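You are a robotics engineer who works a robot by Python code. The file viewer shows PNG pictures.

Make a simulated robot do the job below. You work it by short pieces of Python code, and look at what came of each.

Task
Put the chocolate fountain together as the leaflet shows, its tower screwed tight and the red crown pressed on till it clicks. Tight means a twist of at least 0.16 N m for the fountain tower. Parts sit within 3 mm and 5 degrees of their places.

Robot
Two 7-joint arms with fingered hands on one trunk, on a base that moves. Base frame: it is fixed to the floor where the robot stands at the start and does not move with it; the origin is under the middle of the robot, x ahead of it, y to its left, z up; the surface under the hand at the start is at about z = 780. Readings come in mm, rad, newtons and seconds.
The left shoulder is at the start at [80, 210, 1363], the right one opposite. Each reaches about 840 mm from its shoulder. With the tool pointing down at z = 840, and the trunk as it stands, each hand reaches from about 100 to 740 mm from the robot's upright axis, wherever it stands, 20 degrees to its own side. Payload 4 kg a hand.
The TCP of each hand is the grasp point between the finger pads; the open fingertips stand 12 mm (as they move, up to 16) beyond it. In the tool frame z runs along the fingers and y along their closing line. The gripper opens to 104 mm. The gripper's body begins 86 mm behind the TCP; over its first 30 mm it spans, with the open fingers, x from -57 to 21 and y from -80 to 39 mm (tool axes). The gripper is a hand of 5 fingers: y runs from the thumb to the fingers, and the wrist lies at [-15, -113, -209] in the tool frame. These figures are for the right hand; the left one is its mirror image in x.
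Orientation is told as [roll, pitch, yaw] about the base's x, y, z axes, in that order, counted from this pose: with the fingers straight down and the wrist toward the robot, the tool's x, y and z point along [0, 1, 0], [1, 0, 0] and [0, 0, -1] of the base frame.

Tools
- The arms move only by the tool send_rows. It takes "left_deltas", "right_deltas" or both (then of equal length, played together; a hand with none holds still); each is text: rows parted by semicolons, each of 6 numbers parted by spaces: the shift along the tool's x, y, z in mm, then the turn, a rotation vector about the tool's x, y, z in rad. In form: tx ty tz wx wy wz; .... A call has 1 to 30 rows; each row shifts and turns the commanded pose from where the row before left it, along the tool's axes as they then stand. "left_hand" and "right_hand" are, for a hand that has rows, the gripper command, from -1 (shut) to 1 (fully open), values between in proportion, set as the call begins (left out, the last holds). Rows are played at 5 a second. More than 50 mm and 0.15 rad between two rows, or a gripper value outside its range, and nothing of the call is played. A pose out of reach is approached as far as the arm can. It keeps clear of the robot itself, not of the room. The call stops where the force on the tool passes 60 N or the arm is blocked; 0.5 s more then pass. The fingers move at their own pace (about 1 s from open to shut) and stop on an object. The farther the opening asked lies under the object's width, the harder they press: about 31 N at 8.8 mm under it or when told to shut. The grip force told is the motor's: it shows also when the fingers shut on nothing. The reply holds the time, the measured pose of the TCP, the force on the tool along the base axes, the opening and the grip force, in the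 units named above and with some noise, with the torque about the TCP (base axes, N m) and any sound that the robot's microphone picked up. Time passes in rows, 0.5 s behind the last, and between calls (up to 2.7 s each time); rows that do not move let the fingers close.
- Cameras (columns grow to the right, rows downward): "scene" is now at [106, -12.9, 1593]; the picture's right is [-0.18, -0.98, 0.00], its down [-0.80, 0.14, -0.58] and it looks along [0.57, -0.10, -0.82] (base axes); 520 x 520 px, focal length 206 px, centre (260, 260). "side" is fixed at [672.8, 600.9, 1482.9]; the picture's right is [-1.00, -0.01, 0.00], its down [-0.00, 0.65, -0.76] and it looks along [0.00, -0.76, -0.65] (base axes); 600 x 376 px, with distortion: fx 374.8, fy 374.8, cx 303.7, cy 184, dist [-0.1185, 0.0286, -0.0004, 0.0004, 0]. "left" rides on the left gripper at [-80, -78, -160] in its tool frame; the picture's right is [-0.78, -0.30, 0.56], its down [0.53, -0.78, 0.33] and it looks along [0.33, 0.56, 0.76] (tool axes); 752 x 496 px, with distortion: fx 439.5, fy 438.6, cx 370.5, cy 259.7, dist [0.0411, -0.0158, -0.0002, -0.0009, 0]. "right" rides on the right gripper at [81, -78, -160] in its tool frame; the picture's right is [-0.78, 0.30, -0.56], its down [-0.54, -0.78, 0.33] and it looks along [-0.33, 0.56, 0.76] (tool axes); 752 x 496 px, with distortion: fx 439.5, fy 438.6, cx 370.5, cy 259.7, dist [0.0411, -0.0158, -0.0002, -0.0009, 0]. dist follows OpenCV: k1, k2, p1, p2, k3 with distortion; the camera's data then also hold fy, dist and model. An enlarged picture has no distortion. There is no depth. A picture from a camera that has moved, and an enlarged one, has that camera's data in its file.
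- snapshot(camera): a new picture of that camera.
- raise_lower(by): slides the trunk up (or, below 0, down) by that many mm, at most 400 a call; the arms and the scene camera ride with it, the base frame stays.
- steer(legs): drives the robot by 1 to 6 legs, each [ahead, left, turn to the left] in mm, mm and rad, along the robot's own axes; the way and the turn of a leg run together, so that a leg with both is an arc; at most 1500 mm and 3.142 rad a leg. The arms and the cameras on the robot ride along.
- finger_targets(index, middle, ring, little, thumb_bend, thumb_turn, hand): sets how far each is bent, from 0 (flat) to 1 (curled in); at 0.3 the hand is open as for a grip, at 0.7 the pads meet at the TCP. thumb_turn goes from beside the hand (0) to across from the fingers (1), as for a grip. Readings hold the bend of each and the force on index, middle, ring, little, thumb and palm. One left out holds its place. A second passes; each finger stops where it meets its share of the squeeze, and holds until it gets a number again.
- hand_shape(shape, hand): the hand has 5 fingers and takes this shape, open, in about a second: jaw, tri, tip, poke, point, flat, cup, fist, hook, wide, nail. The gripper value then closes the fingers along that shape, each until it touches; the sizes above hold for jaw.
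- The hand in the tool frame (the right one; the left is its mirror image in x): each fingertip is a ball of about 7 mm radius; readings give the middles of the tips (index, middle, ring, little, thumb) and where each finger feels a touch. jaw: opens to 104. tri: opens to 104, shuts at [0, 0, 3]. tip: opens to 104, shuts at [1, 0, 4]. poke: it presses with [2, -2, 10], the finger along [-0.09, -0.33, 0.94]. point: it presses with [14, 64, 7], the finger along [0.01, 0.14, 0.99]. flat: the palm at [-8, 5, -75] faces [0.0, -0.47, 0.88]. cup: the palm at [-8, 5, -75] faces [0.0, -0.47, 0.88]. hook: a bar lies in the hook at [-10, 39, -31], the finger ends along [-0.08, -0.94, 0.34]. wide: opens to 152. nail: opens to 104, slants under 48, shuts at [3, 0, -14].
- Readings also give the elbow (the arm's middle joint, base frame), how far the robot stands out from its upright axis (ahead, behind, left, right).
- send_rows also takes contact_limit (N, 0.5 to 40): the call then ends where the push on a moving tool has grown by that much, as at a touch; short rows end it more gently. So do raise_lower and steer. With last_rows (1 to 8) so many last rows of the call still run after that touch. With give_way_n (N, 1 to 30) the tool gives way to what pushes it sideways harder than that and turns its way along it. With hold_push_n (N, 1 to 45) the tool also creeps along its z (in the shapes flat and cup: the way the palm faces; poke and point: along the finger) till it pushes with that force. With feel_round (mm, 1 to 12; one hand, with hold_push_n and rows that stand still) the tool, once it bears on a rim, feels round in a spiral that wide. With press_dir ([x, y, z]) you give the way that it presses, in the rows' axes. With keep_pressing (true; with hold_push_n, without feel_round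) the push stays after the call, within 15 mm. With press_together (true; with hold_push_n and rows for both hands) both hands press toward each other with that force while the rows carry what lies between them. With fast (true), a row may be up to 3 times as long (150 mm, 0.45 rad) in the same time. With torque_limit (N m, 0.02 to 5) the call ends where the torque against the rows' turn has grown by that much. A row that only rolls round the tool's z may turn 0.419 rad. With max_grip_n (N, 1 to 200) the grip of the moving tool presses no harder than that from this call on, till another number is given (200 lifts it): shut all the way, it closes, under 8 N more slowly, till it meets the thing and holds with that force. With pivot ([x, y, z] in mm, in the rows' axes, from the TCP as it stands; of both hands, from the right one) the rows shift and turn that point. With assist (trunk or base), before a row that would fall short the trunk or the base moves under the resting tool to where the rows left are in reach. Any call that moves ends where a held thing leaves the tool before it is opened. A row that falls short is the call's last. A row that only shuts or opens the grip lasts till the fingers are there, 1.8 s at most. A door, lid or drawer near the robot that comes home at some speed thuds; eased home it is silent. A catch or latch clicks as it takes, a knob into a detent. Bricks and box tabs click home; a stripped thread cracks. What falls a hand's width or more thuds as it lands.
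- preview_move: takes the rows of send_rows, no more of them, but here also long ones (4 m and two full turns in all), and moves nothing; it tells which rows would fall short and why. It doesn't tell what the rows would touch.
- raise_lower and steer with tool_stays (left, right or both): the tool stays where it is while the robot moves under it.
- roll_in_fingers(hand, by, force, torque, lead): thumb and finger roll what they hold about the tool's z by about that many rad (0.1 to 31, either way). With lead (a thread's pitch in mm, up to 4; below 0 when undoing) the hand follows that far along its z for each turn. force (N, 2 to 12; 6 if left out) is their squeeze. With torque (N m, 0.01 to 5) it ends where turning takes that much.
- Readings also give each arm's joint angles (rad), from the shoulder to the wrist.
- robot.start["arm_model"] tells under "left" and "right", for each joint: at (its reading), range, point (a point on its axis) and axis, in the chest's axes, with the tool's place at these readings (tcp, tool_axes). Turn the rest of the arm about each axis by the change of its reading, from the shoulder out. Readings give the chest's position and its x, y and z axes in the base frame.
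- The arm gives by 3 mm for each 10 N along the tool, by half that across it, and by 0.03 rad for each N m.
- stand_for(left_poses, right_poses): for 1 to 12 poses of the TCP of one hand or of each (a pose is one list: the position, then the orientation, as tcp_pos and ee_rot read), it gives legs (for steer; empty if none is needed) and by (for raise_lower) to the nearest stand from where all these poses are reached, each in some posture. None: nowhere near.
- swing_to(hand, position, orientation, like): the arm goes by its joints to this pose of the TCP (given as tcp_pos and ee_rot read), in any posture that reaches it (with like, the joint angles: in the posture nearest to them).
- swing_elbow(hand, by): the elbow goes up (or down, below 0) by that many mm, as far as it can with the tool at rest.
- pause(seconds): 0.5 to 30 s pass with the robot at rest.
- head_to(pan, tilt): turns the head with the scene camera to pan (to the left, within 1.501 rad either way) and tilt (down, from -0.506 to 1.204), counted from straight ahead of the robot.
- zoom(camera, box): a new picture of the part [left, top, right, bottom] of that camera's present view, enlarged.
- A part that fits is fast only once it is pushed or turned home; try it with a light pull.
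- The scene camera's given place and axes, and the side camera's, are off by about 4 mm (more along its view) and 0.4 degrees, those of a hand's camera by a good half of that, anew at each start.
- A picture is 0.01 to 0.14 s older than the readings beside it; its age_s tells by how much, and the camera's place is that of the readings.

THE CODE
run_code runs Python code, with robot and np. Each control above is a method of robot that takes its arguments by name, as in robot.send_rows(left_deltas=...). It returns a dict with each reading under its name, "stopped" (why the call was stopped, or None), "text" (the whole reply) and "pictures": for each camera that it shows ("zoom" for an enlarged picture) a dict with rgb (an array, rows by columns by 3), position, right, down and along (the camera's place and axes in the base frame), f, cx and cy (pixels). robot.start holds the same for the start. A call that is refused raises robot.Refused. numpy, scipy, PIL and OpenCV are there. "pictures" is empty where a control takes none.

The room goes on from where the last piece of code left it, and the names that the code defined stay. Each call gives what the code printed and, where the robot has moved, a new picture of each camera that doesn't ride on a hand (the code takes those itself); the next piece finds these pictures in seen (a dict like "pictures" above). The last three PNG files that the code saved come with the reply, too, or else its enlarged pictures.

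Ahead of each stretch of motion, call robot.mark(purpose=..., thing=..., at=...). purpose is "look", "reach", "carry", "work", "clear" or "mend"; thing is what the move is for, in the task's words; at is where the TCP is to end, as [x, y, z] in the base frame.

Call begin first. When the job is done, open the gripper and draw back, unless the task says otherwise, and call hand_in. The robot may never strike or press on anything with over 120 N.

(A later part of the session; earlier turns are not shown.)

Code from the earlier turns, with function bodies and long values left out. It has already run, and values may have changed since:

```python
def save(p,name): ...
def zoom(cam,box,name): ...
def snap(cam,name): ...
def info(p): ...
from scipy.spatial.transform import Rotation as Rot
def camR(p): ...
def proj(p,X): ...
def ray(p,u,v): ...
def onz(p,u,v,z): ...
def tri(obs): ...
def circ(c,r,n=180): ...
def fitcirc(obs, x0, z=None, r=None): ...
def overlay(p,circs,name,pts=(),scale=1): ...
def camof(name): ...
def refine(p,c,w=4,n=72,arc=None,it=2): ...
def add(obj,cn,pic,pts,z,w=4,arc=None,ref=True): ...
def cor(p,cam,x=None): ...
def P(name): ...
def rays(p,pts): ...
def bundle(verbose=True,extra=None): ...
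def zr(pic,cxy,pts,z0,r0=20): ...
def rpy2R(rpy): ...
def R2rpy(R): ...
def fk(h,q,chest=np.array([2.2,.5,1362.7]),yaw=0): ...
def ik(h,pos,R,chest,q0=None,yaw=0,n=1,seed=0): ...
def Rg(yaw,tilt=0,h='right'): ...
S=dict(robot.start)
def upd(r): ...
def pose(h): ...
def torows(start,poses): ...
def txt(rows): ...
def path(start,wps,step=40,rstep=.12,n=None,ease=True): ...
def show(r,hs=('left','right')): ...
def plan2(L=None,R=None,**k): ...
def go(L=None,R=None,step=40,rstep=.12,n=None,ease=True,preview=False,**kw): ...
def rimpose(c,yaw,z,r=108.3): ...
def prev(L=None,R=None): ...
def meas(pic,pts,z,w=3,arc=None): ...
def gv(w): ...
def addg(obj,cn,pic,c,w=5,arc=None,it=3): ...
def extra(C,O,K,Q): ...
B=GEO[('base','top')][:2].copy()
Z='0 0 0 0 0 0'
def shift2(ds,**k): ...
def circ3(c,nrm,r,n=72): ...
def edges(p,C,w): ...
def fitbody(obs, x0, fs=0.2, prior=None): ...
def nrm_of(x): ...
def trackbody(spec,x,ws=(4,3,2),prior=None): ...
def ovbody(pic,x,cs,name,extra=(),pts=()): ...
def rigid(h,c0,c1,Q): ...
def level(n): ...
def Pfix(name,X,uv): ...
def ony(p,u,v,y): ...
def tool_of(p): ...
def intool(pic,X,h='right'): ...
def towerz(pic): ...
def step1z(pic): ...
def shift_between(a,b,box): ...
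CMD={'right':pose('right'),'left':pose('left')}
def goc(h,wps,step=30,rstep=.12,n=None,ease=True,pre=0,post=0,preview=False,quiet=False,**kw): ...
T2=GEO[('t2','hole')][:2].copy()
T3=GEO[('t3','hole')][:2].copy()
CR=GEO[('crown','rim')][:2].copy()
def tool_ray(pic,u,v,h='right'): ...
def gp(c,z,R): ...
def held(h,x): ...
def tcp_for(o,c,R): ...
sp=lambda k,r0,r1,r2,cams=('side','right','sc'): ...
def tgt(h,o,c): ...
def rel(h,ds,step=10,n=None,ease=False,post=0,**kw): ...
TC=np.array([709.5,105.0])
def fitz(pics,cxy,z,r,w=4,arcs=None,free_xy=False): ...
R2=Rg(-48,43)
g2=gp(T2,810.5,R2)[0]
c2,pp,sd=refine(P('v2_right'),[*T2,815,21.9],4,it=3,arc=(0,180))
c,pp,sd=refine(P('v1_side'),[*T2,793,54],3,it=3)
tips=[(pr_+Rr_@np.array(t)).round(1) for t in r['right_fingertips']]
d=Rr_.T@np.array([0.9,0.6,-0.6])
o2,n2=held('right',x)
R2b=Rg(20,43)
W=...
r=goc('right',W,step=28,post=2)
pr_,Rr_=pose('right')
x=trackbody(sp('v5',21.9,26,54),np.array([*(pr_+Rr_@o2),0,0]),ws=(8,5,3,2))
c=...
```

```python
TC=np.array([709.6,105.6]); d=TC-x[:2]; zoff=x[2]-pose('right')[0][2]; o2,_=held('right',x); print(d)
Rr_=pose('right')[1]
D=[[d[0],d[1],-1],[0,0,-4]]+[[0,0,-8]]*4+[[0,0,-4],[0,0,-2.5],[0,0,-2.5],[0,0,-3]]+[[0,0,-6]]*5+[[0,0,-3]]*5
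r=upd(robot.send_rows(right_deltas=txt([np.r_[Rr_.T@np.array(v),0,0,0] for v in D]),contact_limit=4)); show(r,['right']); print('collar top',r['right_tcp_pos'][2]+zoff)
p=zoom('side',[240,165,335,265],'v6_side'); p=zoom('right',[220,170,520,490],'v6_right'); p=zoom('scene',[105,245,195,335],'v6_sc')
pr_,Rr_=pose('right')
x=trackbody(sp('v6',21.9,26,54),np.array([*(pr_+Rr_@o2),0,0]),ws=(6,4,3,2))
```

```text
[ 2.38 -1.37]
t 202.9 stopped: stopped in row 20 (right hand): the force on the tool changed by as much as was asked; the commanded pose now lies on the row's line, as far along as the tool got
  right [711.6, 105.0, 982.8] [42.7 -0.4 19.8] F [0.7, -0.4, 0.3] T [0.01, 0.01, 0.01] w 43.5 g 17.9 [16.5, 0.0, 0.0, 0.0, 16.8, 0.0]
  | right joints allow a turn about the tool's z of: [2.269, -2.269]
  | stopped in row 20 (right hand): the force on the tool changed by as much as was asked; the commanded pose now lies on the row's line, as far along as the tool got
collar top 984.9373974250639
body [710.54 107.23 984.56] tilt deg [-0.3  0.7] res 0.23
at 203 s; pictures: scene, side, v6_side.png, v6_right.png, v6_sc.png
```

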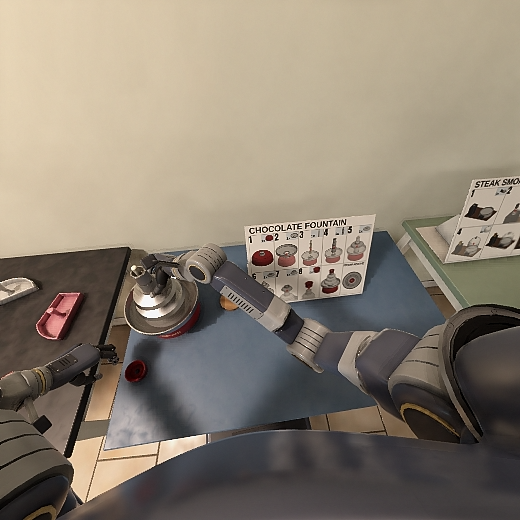

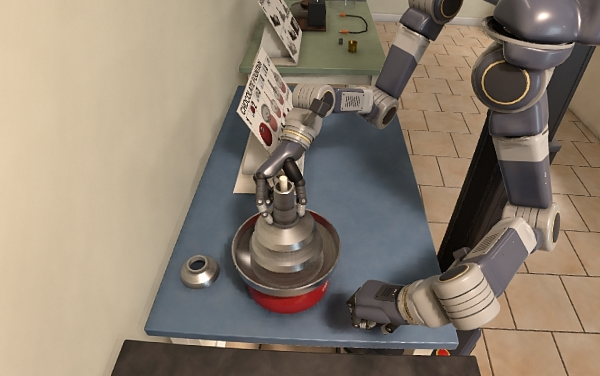

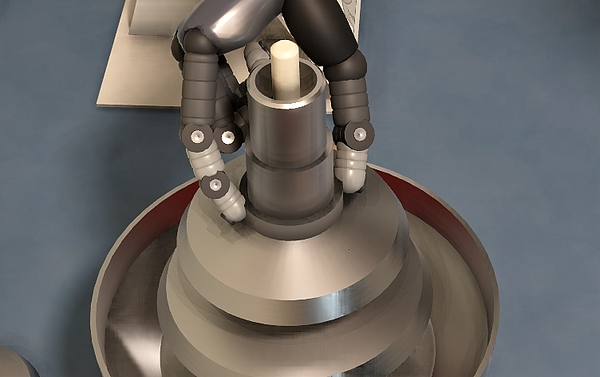

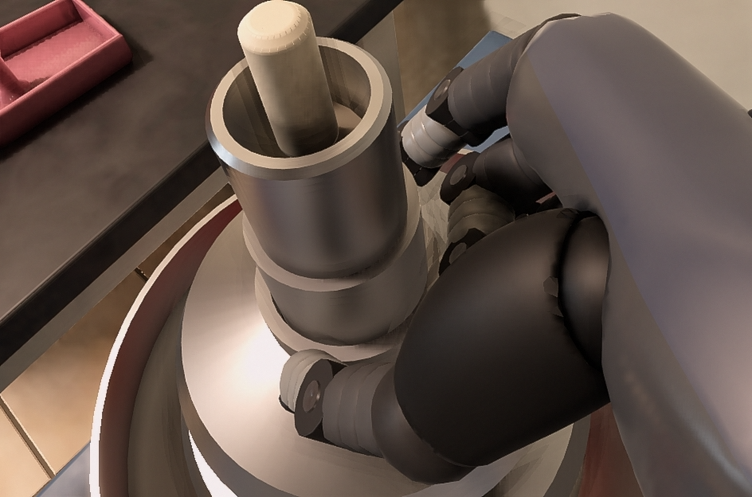

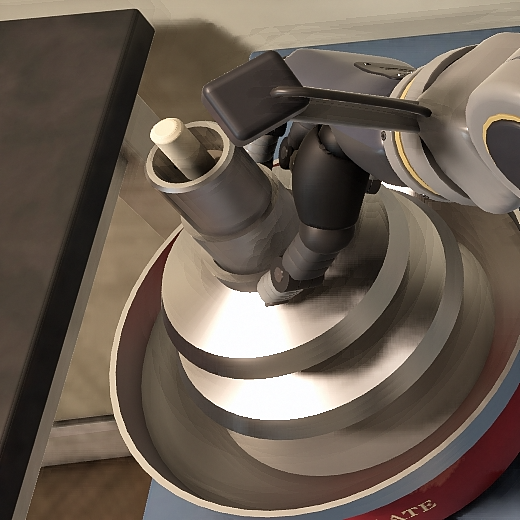

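```python
PROF=[(779,96),(856,80),(857,80),(882,110),(904,110),(904.1,74),(920,70),(942,30),(948,60),(963,54),(985,26),(1058,19),(1058.1,7),(1078,7)]
def d_fountain(X):
    r_=np.hypot(X[0]-TC[0],X[1]-TC[1]); zs=np.arange(779,1078.5,1.); rs=np.interp(zs,[a for a,b in PROF],[b for a,b in PROF])
    return np.min(np.hypot(np.maximum(r_-rs,0),X[2]-zs))
LF=np.array([[687,-174,779],[833,-179,1045],[816,-608,1043],[670,-603,779.]]); LS=np.array([[862,-181,779],[790,-177,965],[773,-606,965],[845,-610,779.]])
LP=np.array([q[0]+(q[1]-q[0])*a+(q[3]-q[0])*b for q in (LF,LS) for a in np.linspace(0,1,30) for b in np.linspace(0,1,45)])
def d_leaf(X): return np.min(np.linalg.norm(LP-X,axis=1))
def body(h,p,R,q,chest):
    m=1 if h=='right' else -1; J=fk(h,q,chest)[2]
    Sp=[('thumbbase',(0,-52,-95),24),('palm1',(0,10,-95),25),('palm2',(-38,10,-95),22),('heel',(-20,-45,-130),36),('flange',(-15,-75,-158),36),('cam',(81,-78,-160),28),('little',(-45,20,-55),16)]
    out=[(n,p+R@np.array([m*a[0],a[1],a[2]]),r_) for n,a,r_ in Sp]+[('j7',J[6],42),('j6',J[5],60),('elbow',J[3],62)]
    out+=[('fore',J[3]+(J[5]-J[3])*t,42) for t in (.2,.4,.6,.8)]
    return out
def clear(h,p,R,chest,q0):
    q,e=ik(h,p,R,chest,q0=q0); b=body(h,p,R,q,chest)
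    f=min((d_fountain(X)-r_,n) for n,X,r_ in b); l=min((d_leaf(X)-r_,n) for n,X,r_ in b); w=max((X[0]+r_,n) for n,X,r_ in b)
    print(' e',round(e,1),q,'fountain',round(f[0]),f[1],'leaflet',round(l[0]),l[1],'xmax',round(w[0])); return q
q0=np.array(S['right_joint angles'])
print('t2 as done'); clear('right',*gp(T2,810.5,R2),np.array([280,-130,1263.]),q0)
for cz in (1183,1163,1143):
  for yaw,t in ((0,36),(0,43),(8,36),(8,43),(15,40)):
    print(cz,yaw,t,end=''); clear('right',*gp(T3,810.5,Rg(yaw,t)),np.array([280,-130,cz*1.]),q0)
for cz in (1163,1263): print('place',cz,end=''); clear('right',*gp(TC,1122,Rg(12,40)),np.array([280,-130,cz*1.]),q0)
print('left stays',end=''); clear('left',*pose('left'),np.array([280,-130,1163.]),np.array(S['left_joint angles']))
```

```text
t2 as done
 e 0.0 [-0.51  0.59 -0.29  0.77 -0.76 -0.83  2.28] fountain 28 j6 leaflet 33 palm2 xmax 888
1183 0 36 e 0.0 [-0.5   0.95 -0.32  0.51  0.27 -0.57  0.86] fountain 31 j7 leaflet 56 fore xmax 949
1183 0 43 e 0.0 [-0.47  0.9  -0.27  0.54  0.43 -0.49  0.74] fountain 37 j7 leaflet 39 fore xmax 949
1183 8 36 e 0.0 [-0.48  1.   -0.28  0.41  0.54 -0.57  0.49] fountain 45 thumbbase leaflet 42 fore xmax 959
1183 8 43 e 0.0 [-0.47  0.97 -0.19  0.41  0.72 -0.52  0.3 ] fountain 51 thumbbase leaflet 25 fore xmax 959
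1183 15 40 e 0.0 [-0.48  1.07 -0.09  0.24  0.8  -0.58  0.01] fountain 58 thumbbase leaflet 24 fore xmax 969
1163 0 36 e 0.0 [-0.49  0.95 -0.32  0.58  0.26 -0.64  0.88] fountain 31 j7 leaflet 52 fore xmax 949
1163 0 43 e 0.0 [-0.47  0.89 -0.27  0.61  0.39 -0.55  0.78] fountain 37 j7 leaflet 38 fore xmax 949
1163 8 36 e 0.0 [-0.47  1.   -0.29  0.49  0.5  -0.63  0.54] fountain 45 thumbbase leaflet 37 fore xmax 959
1163 8 43 e 0.0 [-0.45  0.96 -0.22  0.5   0.67 -0.58  0.39] fountain 51 thumbbase leaflet 23 fore xmax 959
1163 15 40 e 0.0 [-0.46  1.05 -0.15  0.35  0.76 -0.63  0.13] fountain 58 thumbbase leaflet 19 fore xmax 969
1143 0 36 e 0.0 [-0.48  0.95 -0.32  0.64  0.25 -0.7   0.89] fountain 31 j7 leaflet 48 fore xmax 949
1143 0 43 e 0.0 [-0.46  0.9  -0.27  0.67  0.36 -0.62  0.81] fountain 37 j7 leaflet 36 fore xmax 949
1143 8 36 e 0.0 [-0.46  1.   -0.29  0.56  0.48 -0.69  0.58] fountain 45 thumbbase leaflet 34 fore xmax 959
1143 8 43 e 0.0 [-0.44  0.96 -0.24  0.57  0.62 -0.63  0.46] fountain 51 thumbbase leaflet 20 fore xmax 959
1143 15 40 e 0.0 [-0.45  1.04 -0.18  0.43  0.72 -0.69  0.21] fountain 58 thumbbase leaflet 15 fore xmax 969
place 1163 e 0.0 [-0.58  1.11 -0.3   1.53  0.32 -1.67  1.08] fountain 75 little leaflet 145 elbow xmax 761
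place 1263 e 0.0 [-0.56  0.83 -0.33  1.6   0.25 -1.46  1.04] fountain 75 little leaflet 196 elbow xmax 761
left stays e 0.0 [-0.92 -0.64  1.8   1.99  1.32 -1.74 -1.03] fountain 85 little leaflet 445 palm1 xmax 604
at 203 s; pictures: none, as the robot has not moved
```

```python
R3=Rg(2,37); g3=gp(T3,810.5,R3)[0]
CMD['right']=pose('right'); p0,Rr_=CMD['right']
W=[(p0-42*Rr_[:,2],Rr_),([790,45,1022],Rg(12,41)),([870,70,1005],Rg(5,38)),(g3+[-4,-3,165],R3)]
pl=goc('right',W,preview=True,step=28); q=np.array(S['right_joint angles'])
for p_,R_ in pl[1::2]: q=clear('right',p_,R_,np.array([280,-130,1263.]),q)
robot.mark(purpose="clear",thing="middle tier",at=[722,76,1015])
r=upd(robot.send_rows(right_deltas=Z,right_hand=gv(68))); show(r,['right'])
robot.mark(purpose="reach",thing="small tier",at=g3.tolist())
r=goc('right',W,step=28)
r=upd(robot.raise_lower(by=-100,tool_stays='left')); show(r); print(r['chest position'],r['right_elbow'],r['right_joint angles'],r['left_joint angles'])
p=zoom('side',[165,150,305,310],'w1_side'); p=snap('right','w1_right')
```

```text
12 rows every row is in reach
right fingertips at the last pose, as now bent (base frame): [[938.0, 88.0, 975.0], [908.0, 41.0, 1020.0], [907.0, 24.0, 1015.0], [906.0, 12.0, 1012.0], [878.0, 85.0, 976.0]]
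 e 0.0 [-0.43  0.55 -0.34  1.53  0.43 -1.13  0.73] fountain 47 palm1 leaflet 158 j6 xmax 780
 e 0.0 [-0.38  0.58 -0.31  1.53  0.43 -1.17  0.72] fountain 86 thumbbase leaflet 134 heel xmax 807
 e 0.0 [-0.36  0.67 -0.29  1.41  0.4  -1.15  0.74] fountain 102 thumbbase leaflet 110 heel xmax 849
 e 0.0 [-0.39  0.79 -0.28  1.19  0.34 -1.06  0.78] fountain 104 thumbbase leaflet 108 j6 xmax 891
 e 0.0 [-0.44  0.9  -0.28  0.93  0.3  -0.93  0.81] fountain 116 thumbbase leaflet 100 j6 xmax 929
 e 0.0 [-0.46  0.96 -0.28  0.77  0.29 -0.83  0.83] fountain 121 cam leaflet 96 j6 xmax 947
t 204.4 stopped: None
  right [711.5, 105.3, 982.8] [42.7 -0.4 19.8] F [-0.6, 0.1, 0.1] T [0.01, -0.01, 0.01] w 69.7 g 0.1 [0.0, 0.0, 0.0, 0.0, 0.1, 0.1]
  | left_mean force: [-0.01, 0.05, -0.19]
  | right_mean force: [-0.15, -0.16, 0.28]
  | right joints allow a turn about the tool's z of: [2.269, -2.269]
t 207.3 stopped: None
  right [908.2, 83.4, 978.2] [37.1  0.5  1.9] F [0.7, -0.7, 0.4] T [-0.01, -0.01, 0.02] w 69.4 g 0.1 [0.1, 0.0, 0.0, 0.0, 0.0, 0.0]
  | right joints allow a turn about the tool's z of: [0.873, -1.222]
   cmd [909.01  84.21 978.38]
t 209.5 stopped: None
  left [543.8, 256.3, 858.7] [  0.4   0.1 -38.2] F [-0.1, -0.8, -0.4] T [-0.02, -0.01, -0.03] w 30.4 g 0.1 [0.0, 0.0, 0.0, 0.1, 0.0, 0.1]
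  right [908.8, 82.6, 877.7] [37.2  0.3  1.9] F [0.5, 0.7, 0.0] T [0.0, -0.02, 0.02] w 69.4 g 0.1 [0.0, 0.0, 0.1, 0.0, 0.0, 0.0]
[281.1, -129.2, 1165.1] [568.0, -241.0, 975.8] [-0.457, 0.942, -0.272, 0.803, 0.283, -0.848, 0.826] [-0.92, -0.588, 1.833, 1.998, 1.283, -1.794, -1.051]
at 209 s; pictures: scene, side, w1_side.png, w1_right.png
```

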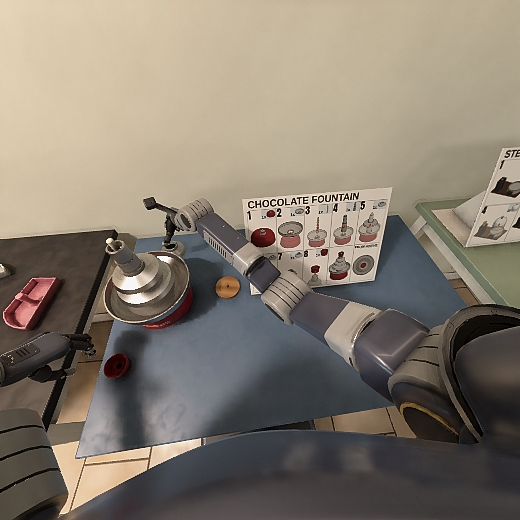

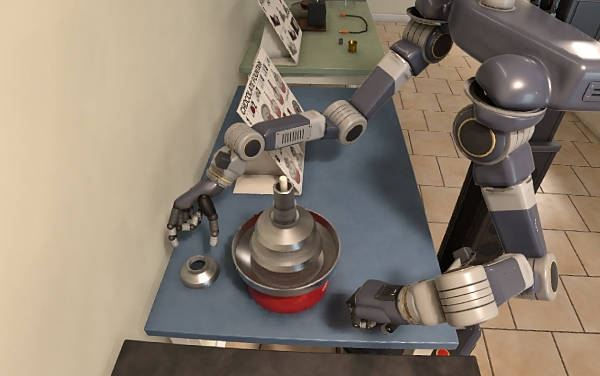

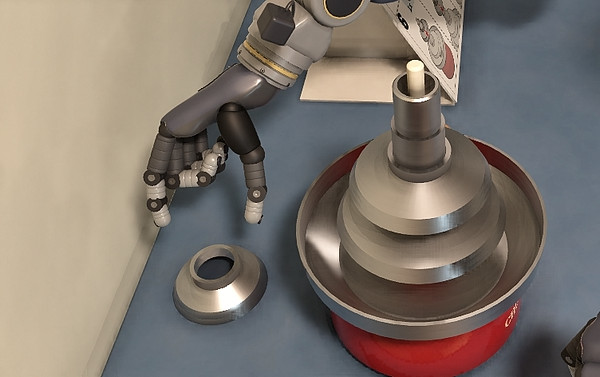

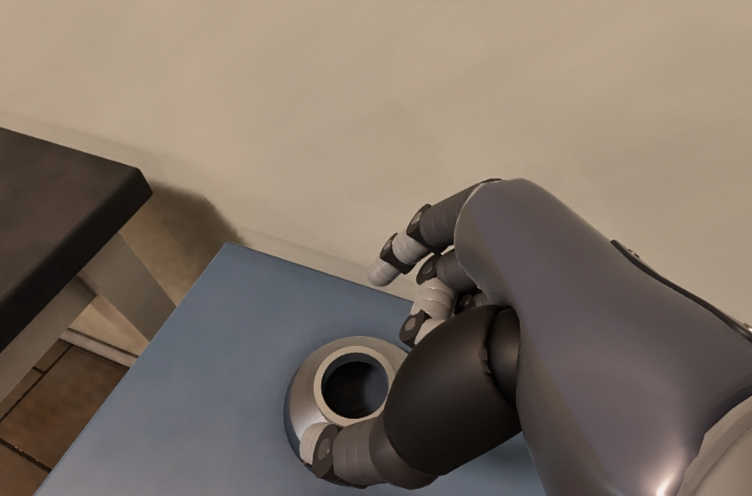

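```python
c2,pp,sd=refine(P('w1_right'),[*T3,815,18.9],4,it=3,arc=(330,200)); print(c2,sd); c,pp,sd=refine(P('w1_side'),[*T3,815,18.9],2.5,it=3); print(c,sd)
pr_,Rr_=pose('right'); dd=g3-pr_+[0,0.5,0]; r=rel('right',[dd+[0,0,20],dd],step=18,ease=True,post=1,right_hand=gv(64))
p=zoom('side',[165,225,235,300],'w2_side'); p=zoom('right',[220,170,520,490],'w2_right')
pr_,Rr_=pose('right'); tips=[(pr_+Rr_@np.array(t)).round(1) for t in r['right_fingertips']]; print(tips,(tips[0]+tips[4])/2,T3)
print(refine(P('w2_right'),[*T3,815,18.9],5,it=3,arc=(330,200))[0])
```

```text
[912.07  88.91 815.    18.82] 0.0723820327822981
[912.81  89.63 815.    18.92] 0.21054549755705895
t 211.0 stopped: None
  right [912.7, 88.6, 812.9] [37.1  0.5  2.1] F [1.1, 0.5, 0.6] T [0.03, -0.01, 0.02] w 64.4 g 0.1 [0.1, 0.0, 0.1, 0.0, 0.0, 0.0]
  | right joints allow a turn about the tool's z of: [0.698, -0.175]
   cmd [913.01  87.71 813.38]
[array([951.1,  92.6, 809.8]), array([910. ,  52.8, 845.1]), array([907.9,  35.3, 841.7]), array([906.7,  22.6, 840.3]), array([872.8,  89.5, 810.7])] [911.95  91.05 810.25] [912.94  89.38]
[913.14  88.84 815.    18.91]
at 211 s; pictures: scene, side, w2_side.png, w2_right.png
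```

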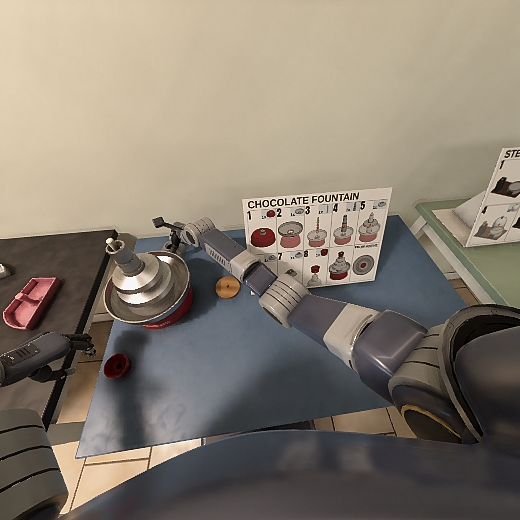

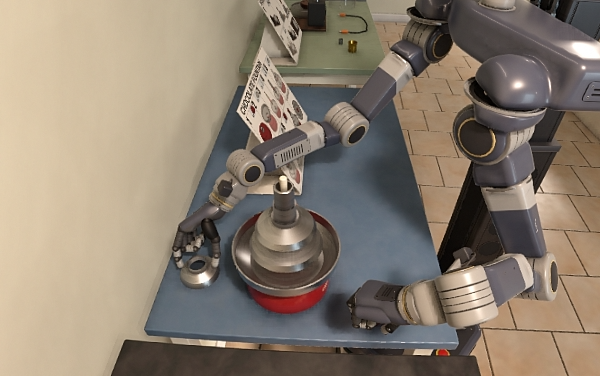

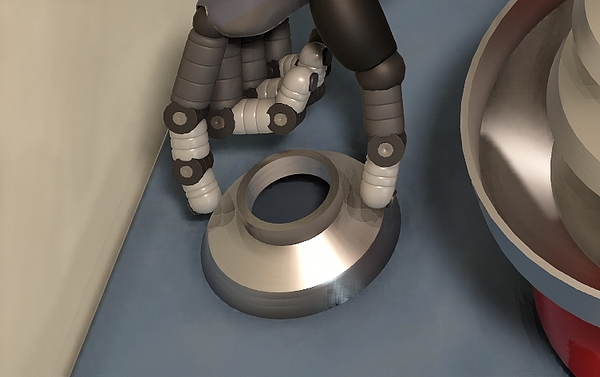

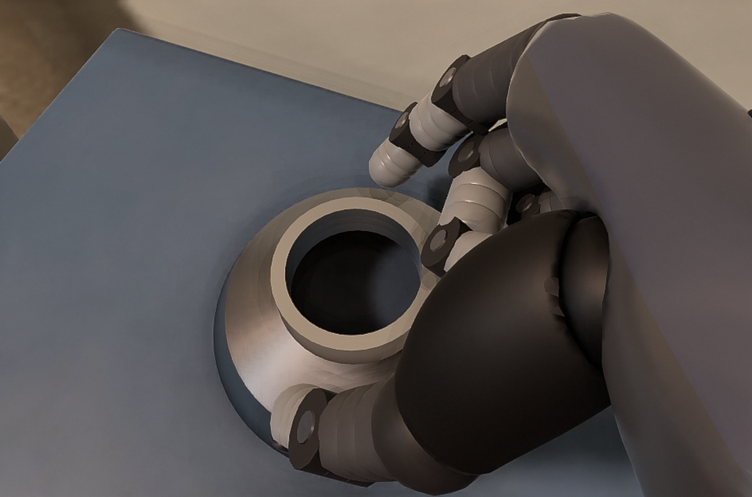

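```python
robot.mark(purpose="carry",thing="small tier",at=[*B,1028])
pr_,Rr_=pose('right'); d=Rr_.T@np.array([0.5,-1.2,0.2])
r=upd(robot.send_rows(right_deltas=txt([np.r_[d,0,0,0]]+[np.zeros(6)]*5),right_hand=-1,max_grip_n=17)); show(r,['right']); print(r['right_fingertips'])
if r['right_grip_width']>32 and r['right_grasp_force']>8:
    r=rel('right',[[0,0,35]],n=4,ease=True); print(r['right_fingertips'])
    p=zoom('side',[160,220,230,295],'w3_side'); p=zoom('right',[220,170,520,490],'w3_right')
    c,pp,sd=refine(P('w3_side'),[*T3,850,18.9],6,it=3); 
    x=trackbody([('w3_side',0,18.9),('w3_side',0,23),('w3_right',0,18.9),('w3_right',0,23),('w3_side',-22,40),('w3_right',-22,40)],np.array([*T3,850,0,0]),ws=(7,5,3,2))
    ovbody('w3_side',x,[(0,18.9),(-22,40)],'o1'); ovbody('w3_right',x,[(0,18.9),(-22,40)],'o2')
```

```text
t 212.7 stopped: None
  right [913.6, 87.4, 815.0] [37.1  0.3  2.1] F [0.2, 0.4, -0.3] T [0.0, -0.03, 0.0] w 39.7 g 16.7 [15.8, 0.0, 0.0, 0.0, 15.7, 0.0]
  | left_mean force: [0.22, 0.08, -0.24]
  | right_mean force: [-0.07, -0.09, 0.01]
  | right joints allow a turn about the tool's z of: [0.698, -0.175]
[[1.8, 24.8, 4.2], [-8.4, -4.3, -50.4], [-25.2, -7.4, -59.1], [-36.9, -8.7, -65.0], [-0.9, -29.4, 3.2]]
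t 213.9 stopped: None
  right [914.2, 88.0, 849.5] [37.1  0.3  2.1] F [-0.6, -1.2, 0.1] T [0.02, 0.0, -0.01] w 39.2 g 16.5 [15.7, 0.1, 0.0, 0.0, 15.7, 0.0]
  | right joints allow a turn about the tool's z of: [0.698, -0.524]
   cmd [913.6  87.4 850. ]
[[1.8, 24.8, 4.2], [-8.4, -3.3, -58.6], [-25.8, -4.9, -65.2], [-37.2, -5.6, -70.4], [-0.9, -29.4, 3.2]]
body [911.34  88.95 849.94] tilt deg [-1.2  0.3] res 0.15
at 214 s; pictures: scene, side, w3_right.png, o1.png, o2.png
```

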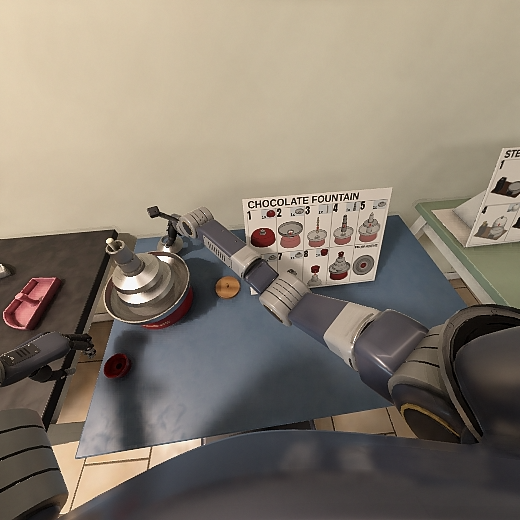

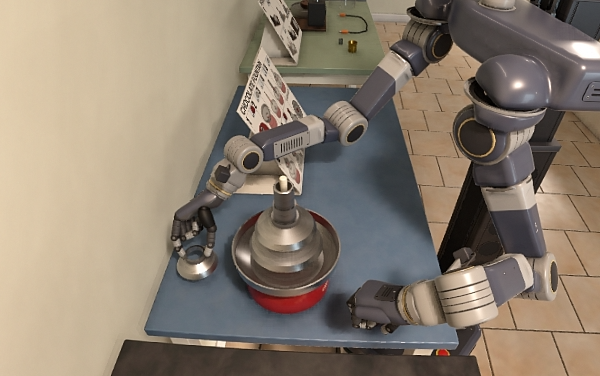

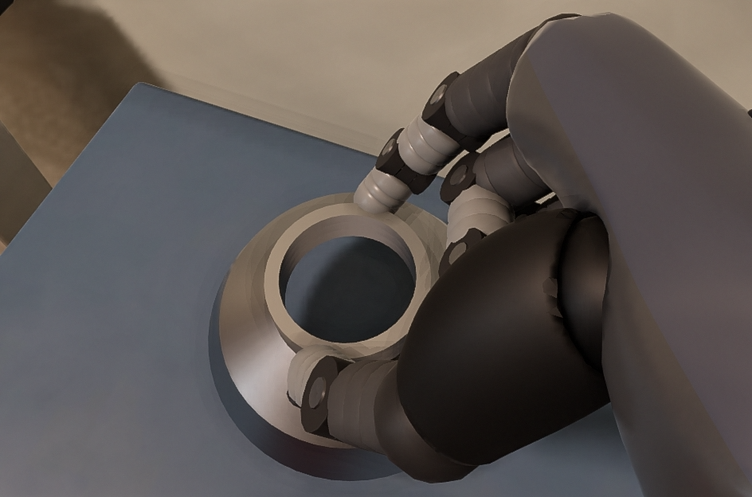

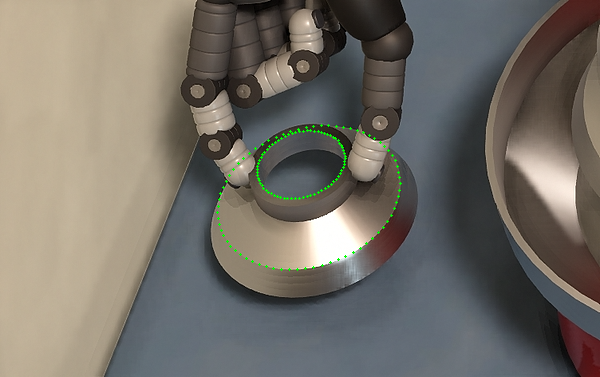

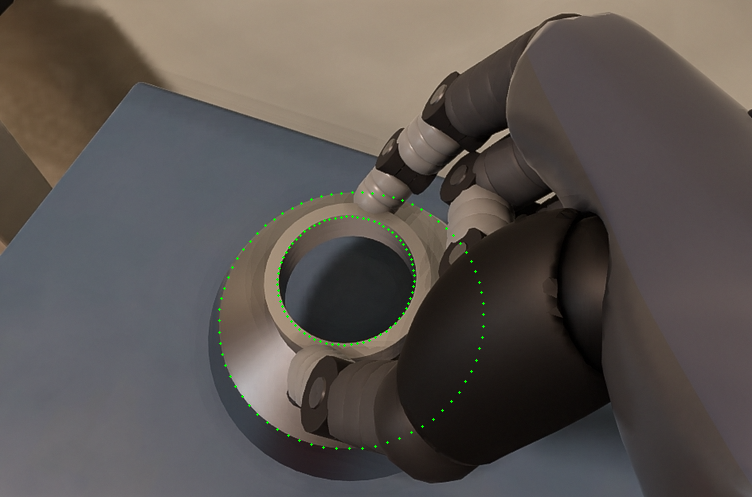

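```python
o3_,n3=held('right',x); print(o3_); CMD['right']=pose('right'); Rn=level(nrm_of(x))@CMD['right'][1]
def yawed(R,deg): return Rot.from_euler('z',np.radians(deg)).as_matrix()@R
R3b=yawed(Rn,12)
W=[tcp_for(o3_,[900,88,950],yawed(Rn,1)),tcp_for(o3_,[845,93,1085],yawed(Rn,5)),tcp_for(o3_,[755,102,1131],yawed(Rn,10)),tcp_for(o3_,[*TC,1124],R3b),tcp_for(o3_,[*TC,1078],R3b)]
goc('right',W,preview=True,step=27); r=goc('right',W,step=27,post=2); print(r['right_fingertips'])
p=zoom('side',[248,145,320,215],'w5_side'); p=zoom('right',[220,170,520,490],'w5_right'); p=zoom('scene',[72,205,162,295],'w5_sc')
pr_,Rr_=pose('right')
x=trackbody(sp('w5',18.9,23,40),np.array([*(pr_+Rr_@o3_),0,0]),ws=(8,5,3,2))
for c in ('side','right','sc'): ovbody('w5_'+c,x,[(0,18.9),(-22,40)],'o_'+c,pts=[[*B,1078]])
```

```text
[ 1.1  -2.82  0.3 ]
19 rows every row is in reach
right fingertips at the last pose, as now bent (base frame): [[735.0, 114.0, 1074.0], [720.0, 63.0, 1118.0], [722.0, 46.0, 1114.0], [724.0, 34.0, 1110.0], [683.0, 100.0, 1075.0]]
t 218.2 stopped: None
  right [711.8, 104.9, 1076.3] [37.5  1.4 13.9] F [-0.6, 0.5, -1.5] T [0.01, -0.01, -0.01] w 39.1 g 16.9 [15.4, 0.0, 0.0, 0.0, 15.4, 0.0]
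  | left_mean force: [-0.48, 0.15, 0.01]
  | right_mean force: [-0.36, -0.3, -1.13]
  | right joints allow a turn about the tool's z of: [1.92, -2.793]
   cmd [ 712.58  105.26 1077.49]
[[1.8, 24.8, 4.2], [-8.4, -3.3, -58.6], [-24.7, -3.5, -65.6], [-36.7, -4.7, -69.7], [1.1, -29.6, 3.0]]
body [ 708.99  107.22 1078.09] tilt deg [1.03 0.22] res 0.15
at 218 s; pictures: scene, side, o_side.png, o_right.png, o_sc.png
```

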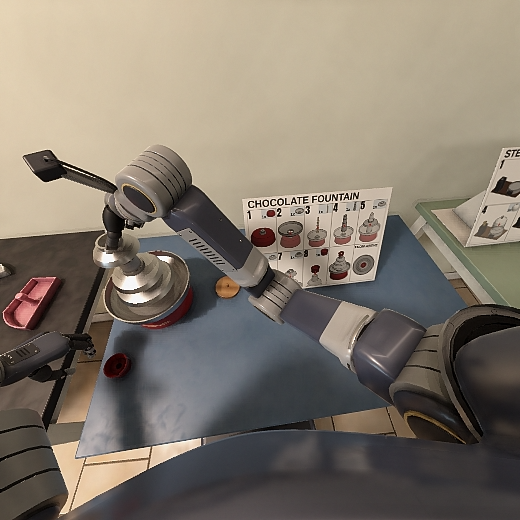

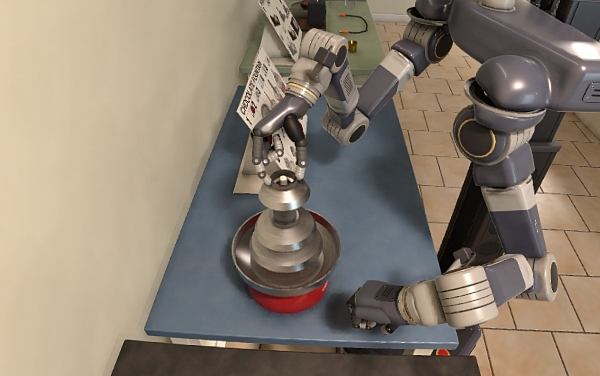

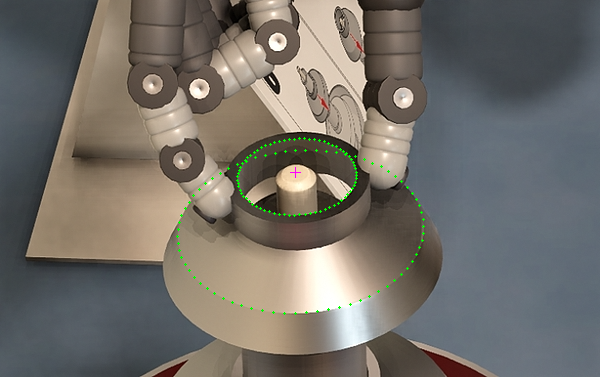

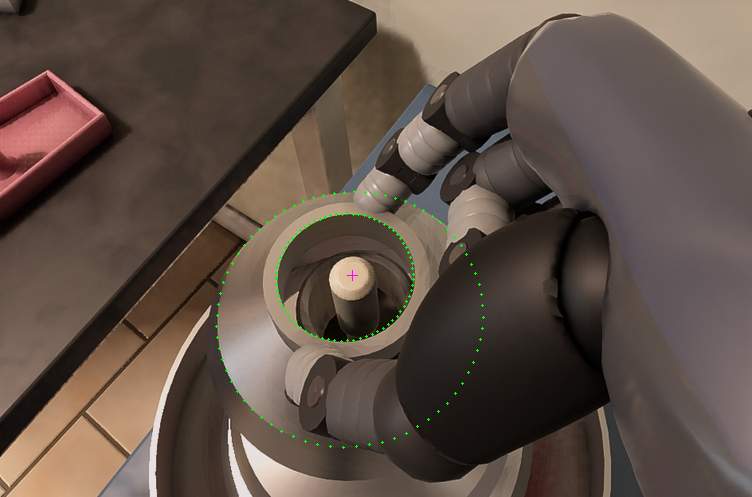

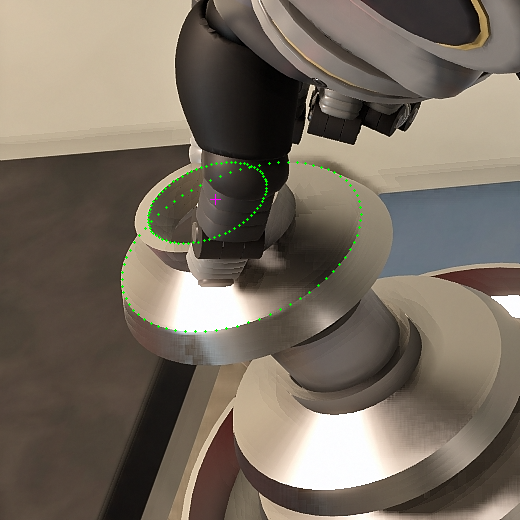

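```python
d=np.array([709.6,106.0])-(x[:2]-13*x[3:]); zoff=x[2]-pose('right')[0][2]; o3_,_=held('right',x); print(d)
Rr_=pose('right')[1]
D=[[d[0],d[1],-2],[0,0,-2.5],[0,0,-2.5],[0,0,-2.5],[0,0,-3]]+[[0,0,-6]]*5+[[0,0,-3]]*4
r=upd(robot.send_rows(right_deltas=txt([np.r_[Rr_.T@np.array(v),0,0,0] for v in D]),contact_limit=4)); show(r,['right']); print('collar top',r['right_tcp_pos'][2]+zoff)
p=zoom('side',[245,160,325,240],'w6_side'); p=zoom('right',[220,170,520,490],'w6_right'); p=zoom('scene',[80,220,170,310],'w6_sc')
pr_,Rr_=pose('right')
x=trackbody(sp('w6',18.9,23,40),np.array([*(pr_+Rr_@o3_),0,0]),ws=(6,4,3,2))
```

```text
[ 0.85 -1.17]
t 221.7 stopped: stopped in row 14 (right hand): the force on the tool changed by as much as was asked; the commanded pose now lies on the row's line, as far along as the tool got
  right [711.4, 103.6, 1030.6] [37.5  1.4 13.9] F [0.9, 0.3, 1.1] T [0.01, -0.05, -0.03] w 39.2 g 17.4 [16.4, 0.0, 0.0, 0.0, 15.5, 0.1]
  | right joints allow a turn about the tool's z of: [2.269, -2.793]
  | stopped in row 14 (right hand): the force on the tool changed by as much as was asked; the commanded pose now lies on the row's line, as far along as the tool got
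collar top 1032.3919247741544
body [ 709.22  106.45 1031.99] tilt deg [-0.01  1.  ] res 0.15
at 222 s; pictures: scene, side, w6_side.png, w6_right.png, w6_sc.png
```

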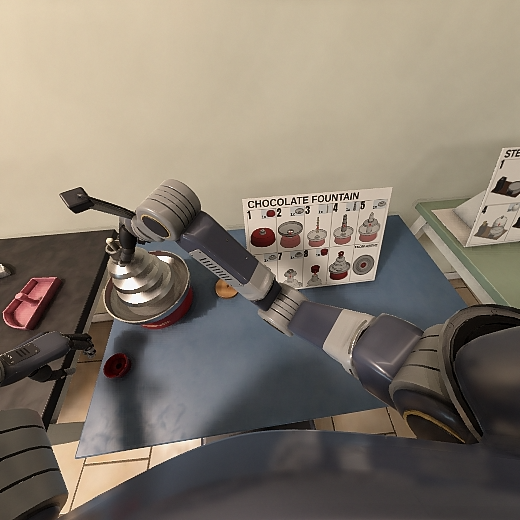

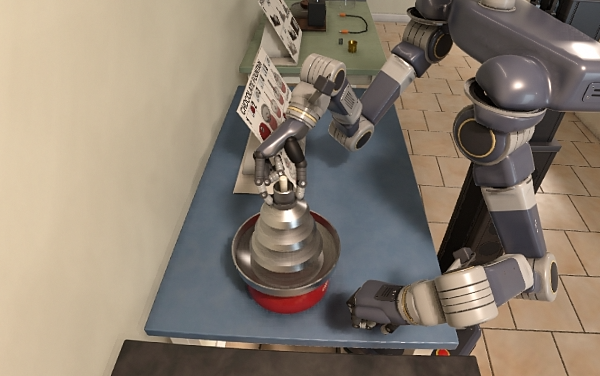

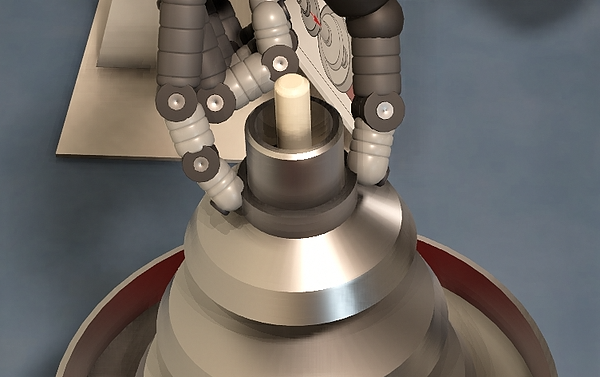

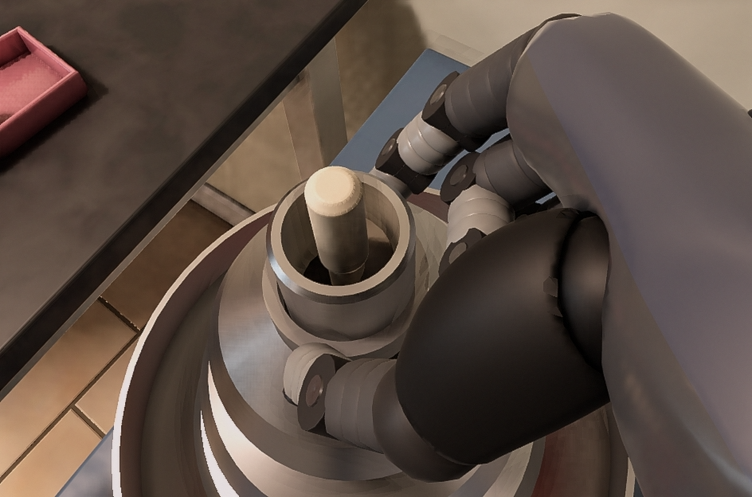

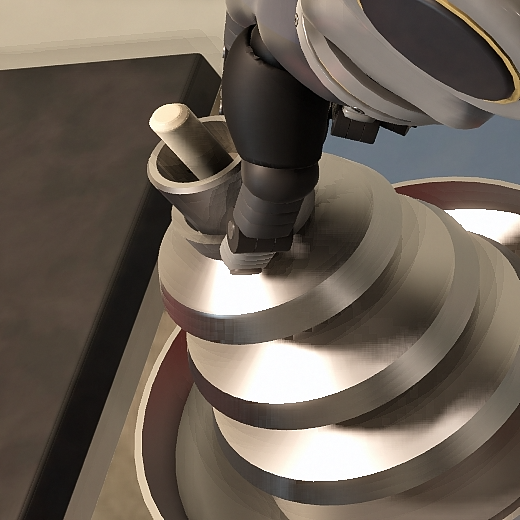

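```python
print('crown bottom',zr('crown_side',CR,[(204,235),(235,288),(295,311),(350,292),(368,258)],779,24))
p=zoom('scene',[98,346,138,386],'c0_sc')
ql=np.array(S['left_joint angles'])
for yaw in (-20,-38,-55):
    print(yaw,'pick',end=''); q=clear('left',np.array([*CR,799.]),Rg(yaw),np.array([281,-129,1165.]),ql)
    for cz in (1365,1425):
        print('  ',cz,end=''); q2=clear('left',np.array([*TC,1115.]),Rg(yaw),np.array([281,-129,cz*1.]),np.array([0.33,0.35,-0.02,2.1,0.41,-1.89,-0.42]))
prev(L=[([*CR,850],Rg(-30)),([*CR,799],Rg(-30))])
```

```text
crown bottom (array([779.95,  23.63]), np.float64(0.13))
-20 pick e 0.0 [-0.35 -0.68  1.04  2.17  1.06 -1.3  -0.83] fountain 53 palm1 leaflet 386 palm1 xmax 585
   1365 e 0.0 [ 0.32  0.37 -0.02  2.09  0.4  -1.89 -0.4 ] fountain 85 little leaflet 320 palm1 xmax 760
   1425 e 0.0 [ 0.33  0.19 -0.03  2.04  0.38 -1.67 -0.5 ] fountain 85 little leaflet 320 palm1 xmax 760
-38 pick e 0.0 [-0.52 -0.6   1.24  2.07  1.17 -1.53 -1.1 ] fountain 53 palm2 leaflet 384 palm1 xmax 594
   1365 e 0.0 [ 0.38  0.44 -0.01  1.98  0.6  -1.98 -0.66] fountain 85 little leaflet 319 palm1 xmax 769
   1425 e 0.0 [ 0.38  0.27 -0.01  1.93  0.56 -1.8  -0.79] fountain 85 little leaflet 319 palm1 xmax 769
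-55 pick e 0.0 [-0.74 -0.55  1.44  1.98  1.21 -1.73 -1.32] fountain 42 palm2 leaflet 383 palm1 xmax 599
   1365 e 0.0 [ 0.65  0.54 -0.31  1.86  0.88 -1.99 -0.79] fountain 85 little leaflet 312 little xmax 774
   1425 e 0.0 [ 0.41  0.37 -0.02  1.81  0.68 -1.92 -1.03] fountain 85 little leaflet 312 little xmax 774
every row is in reach
left fingertips at the last pose, as now bent (base frame): [[548.0, 180.0, 795.0], [557.0, 196.0, 794.0], [540.0, 224.0, 854.0], [545.0, 234.0, 860.0], [515.0, 210.0, 796.0]]
at 222 s; pictures: scene, side, c0_sc.png
```

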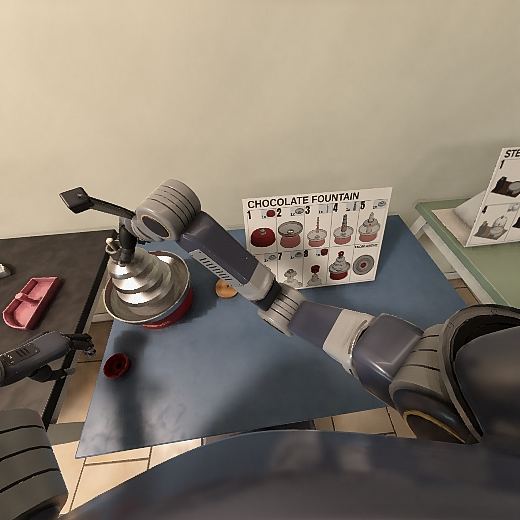

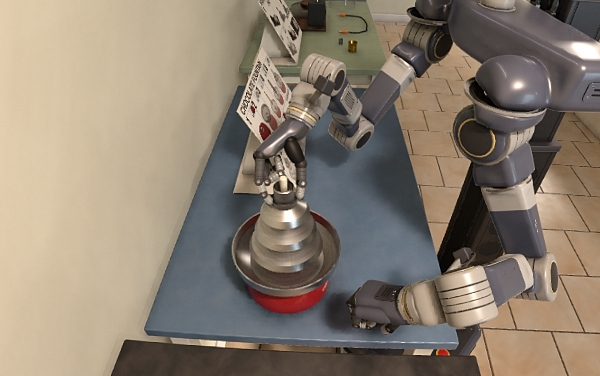

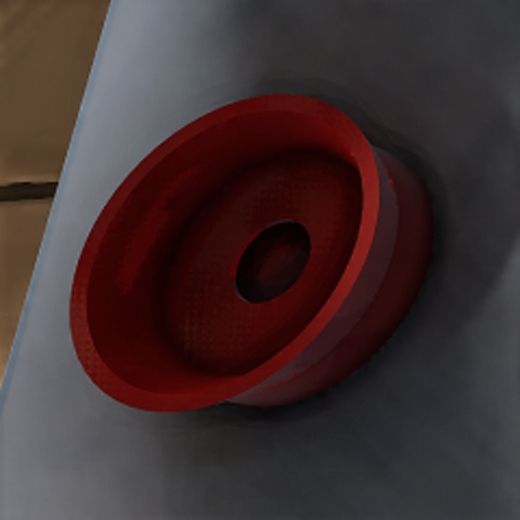

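```python
robot.mark(purpose="clear",thing="small tier",at=[715,-60,1080])
r=upd(robot.send_rows(right_deltas=Z,right_hand=gv(66))); show(r,['right'])
robot.mark(purpose="reach",thing="crown",at=[*CR,795.5])
p0,Rr_=pose('right'); RL=Rg(-24)
r=go(L=[([*CR,850],RL)],R=[(p0-45*Rr_[:,2],Rr_),([705,0,1085],Rr_),([680,-75,1075],Rr_)],step=26,left_hand=gv(50))
p=zoom('left',[270,230,520,470],'c1_left'); p=zoom('side',[235,160,340,310],'c1_side')
c,pp,sd=refine(P('c1_left'),[*CR,811,28],12,it=4); print(c,sd)
x=trackbody([('c1_side',0,18.9),('c1_side',0,23),('c1_side',-22,40)],np.array([*TC,1031,0,0]),ws=(3,2),prior=lambda y:[(y[0]-TC[0])*30,(y[1]-106)*30])
```

```text
t 223.2 stopped: None
  right [711.1, 103.9, 1030.2] [37.5  1.4 14. ] F [-0.8, -0.5, -0.5] T [0.02, 0.0, -0.06] w 67.0 g 0.0 [0.0, 0.0, 0.0, 0.1, 0.0, 0.1]
  | left_mean force: [0.05, 0.11, -0.03]
  | right_mean force: [0.3, -0.15, 0.28]
  | right joints allow a turn about the tool's z of: [2.269, -2.793]
t 225.7 stopped: None
  left [533.4, 198.0, 849.6] [  0.2  -0.2 -24. ] F [-0.6, -0.1, 0.0] T [-0.02, 0.02, 0.0] w 47.8 g 0.1 [0.0, 0.0, 0.0, 0.0, 0.0, 0.0]
  right [682.0, -74.6, 1075.5] [37.5  1.4 14. ] F [0.1, 0.7, 0.5] T [0.05, 0.01, -0.02] w 66.9 g 0.1 [0.1, 0.0, 0.0, 0.1, 0.0, 0.0]
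  | left joints allow a turn about the tool's z of: [2.269, -0.873]
  | right joints allow a turn about the tool's z of: [2.094, -3.84]
[534.75 197.06 811.    26.48] 0.17416312527327013
body [ 709.11  106.   1031.26] tilt deg [-0.39  0.2 ] res 0.26
at 226 s; pictures: scene, side, c1_left.png, c1_side.png
```

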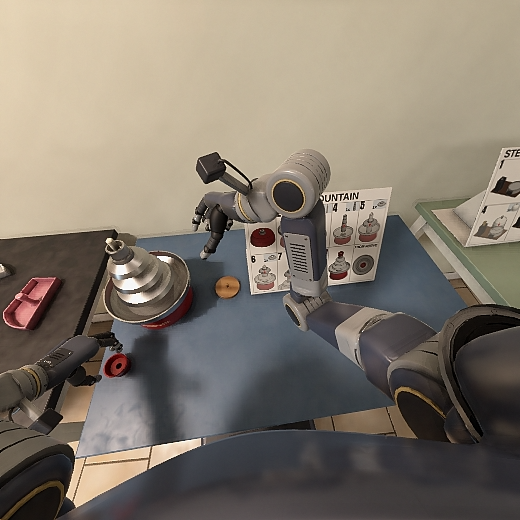

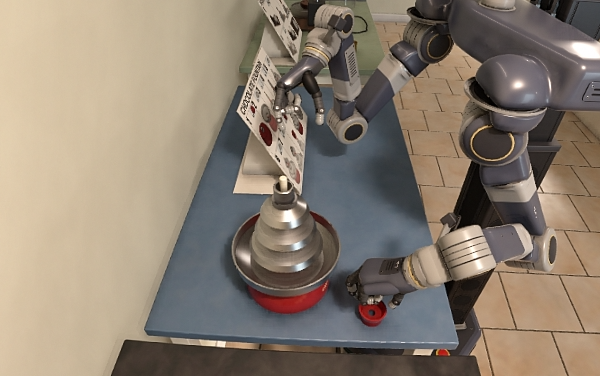

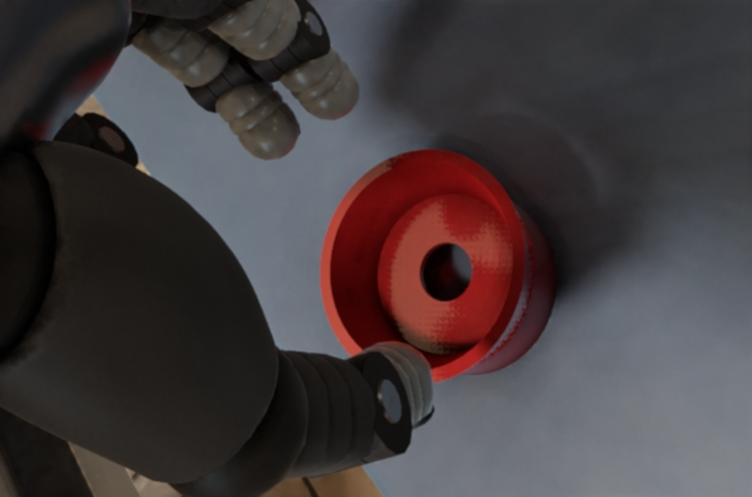

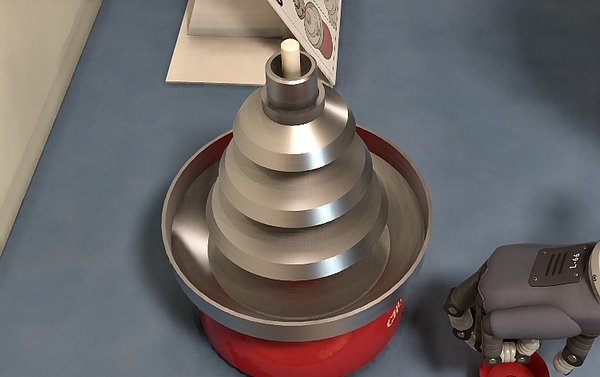

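```python
c=meas('c1_left',[(420,272),(447,242),(473,271),(446,301)],795.1); print(c[0],c[2],CR)
cc=(c[0][:2]+CR)/2
pl_,Rl_=pose('left'); dd=np.array([*cc,795.5])-pl_
r=rel('left',[[dd[0]*.5,dd[1]*.5,-6],dd+[0,0,20],dd],step=12,ease=True,post=1,left_hand=gv(76))
p=zoom('left',[250,190,520,470],'c2_left'); p=zoom('side',[335,265,410,340],'c2_side')
pl_,Rl_=pose('left'); c=refine(P('c2_left'),[*cc,795.1,7.42],6,it=3)[0]; print(c,Rl_.T@(c[:3]-pl_),r['left_fingertips'])
```

```text
[535.8  198.63 795.1    7.34] 0.05 [534.72 198.44]
t 227.4 stopped: None
  left [535.6, 199.2, 794.7] [  0.2  -0.2 -24. ] F [0.0, 0.0, 0.1] T [-0.02, -0.01, 0.03] w 76.6 g 0.1 [0.1, 0.0, 0.0, 0.1, 0.0, 0.1]
  | left joints allow a turn about the tool's z of: [3.142, -0.873]
   cmd [535.26 198.53 795.5 ]
[534.58 198.07 795.1    7.44] [-1.44 -0.47 -0.41] [[-9.1, 45.0, 4.2], [8.8, 44.4, 4.6], [24.5, -5.9, -55.6], [36.2, -8.4, -62.2], [-0.3, -46.7, 3.6]]
at 227 s; pictures: scene, side, c2_left.png, c2_side.png
```

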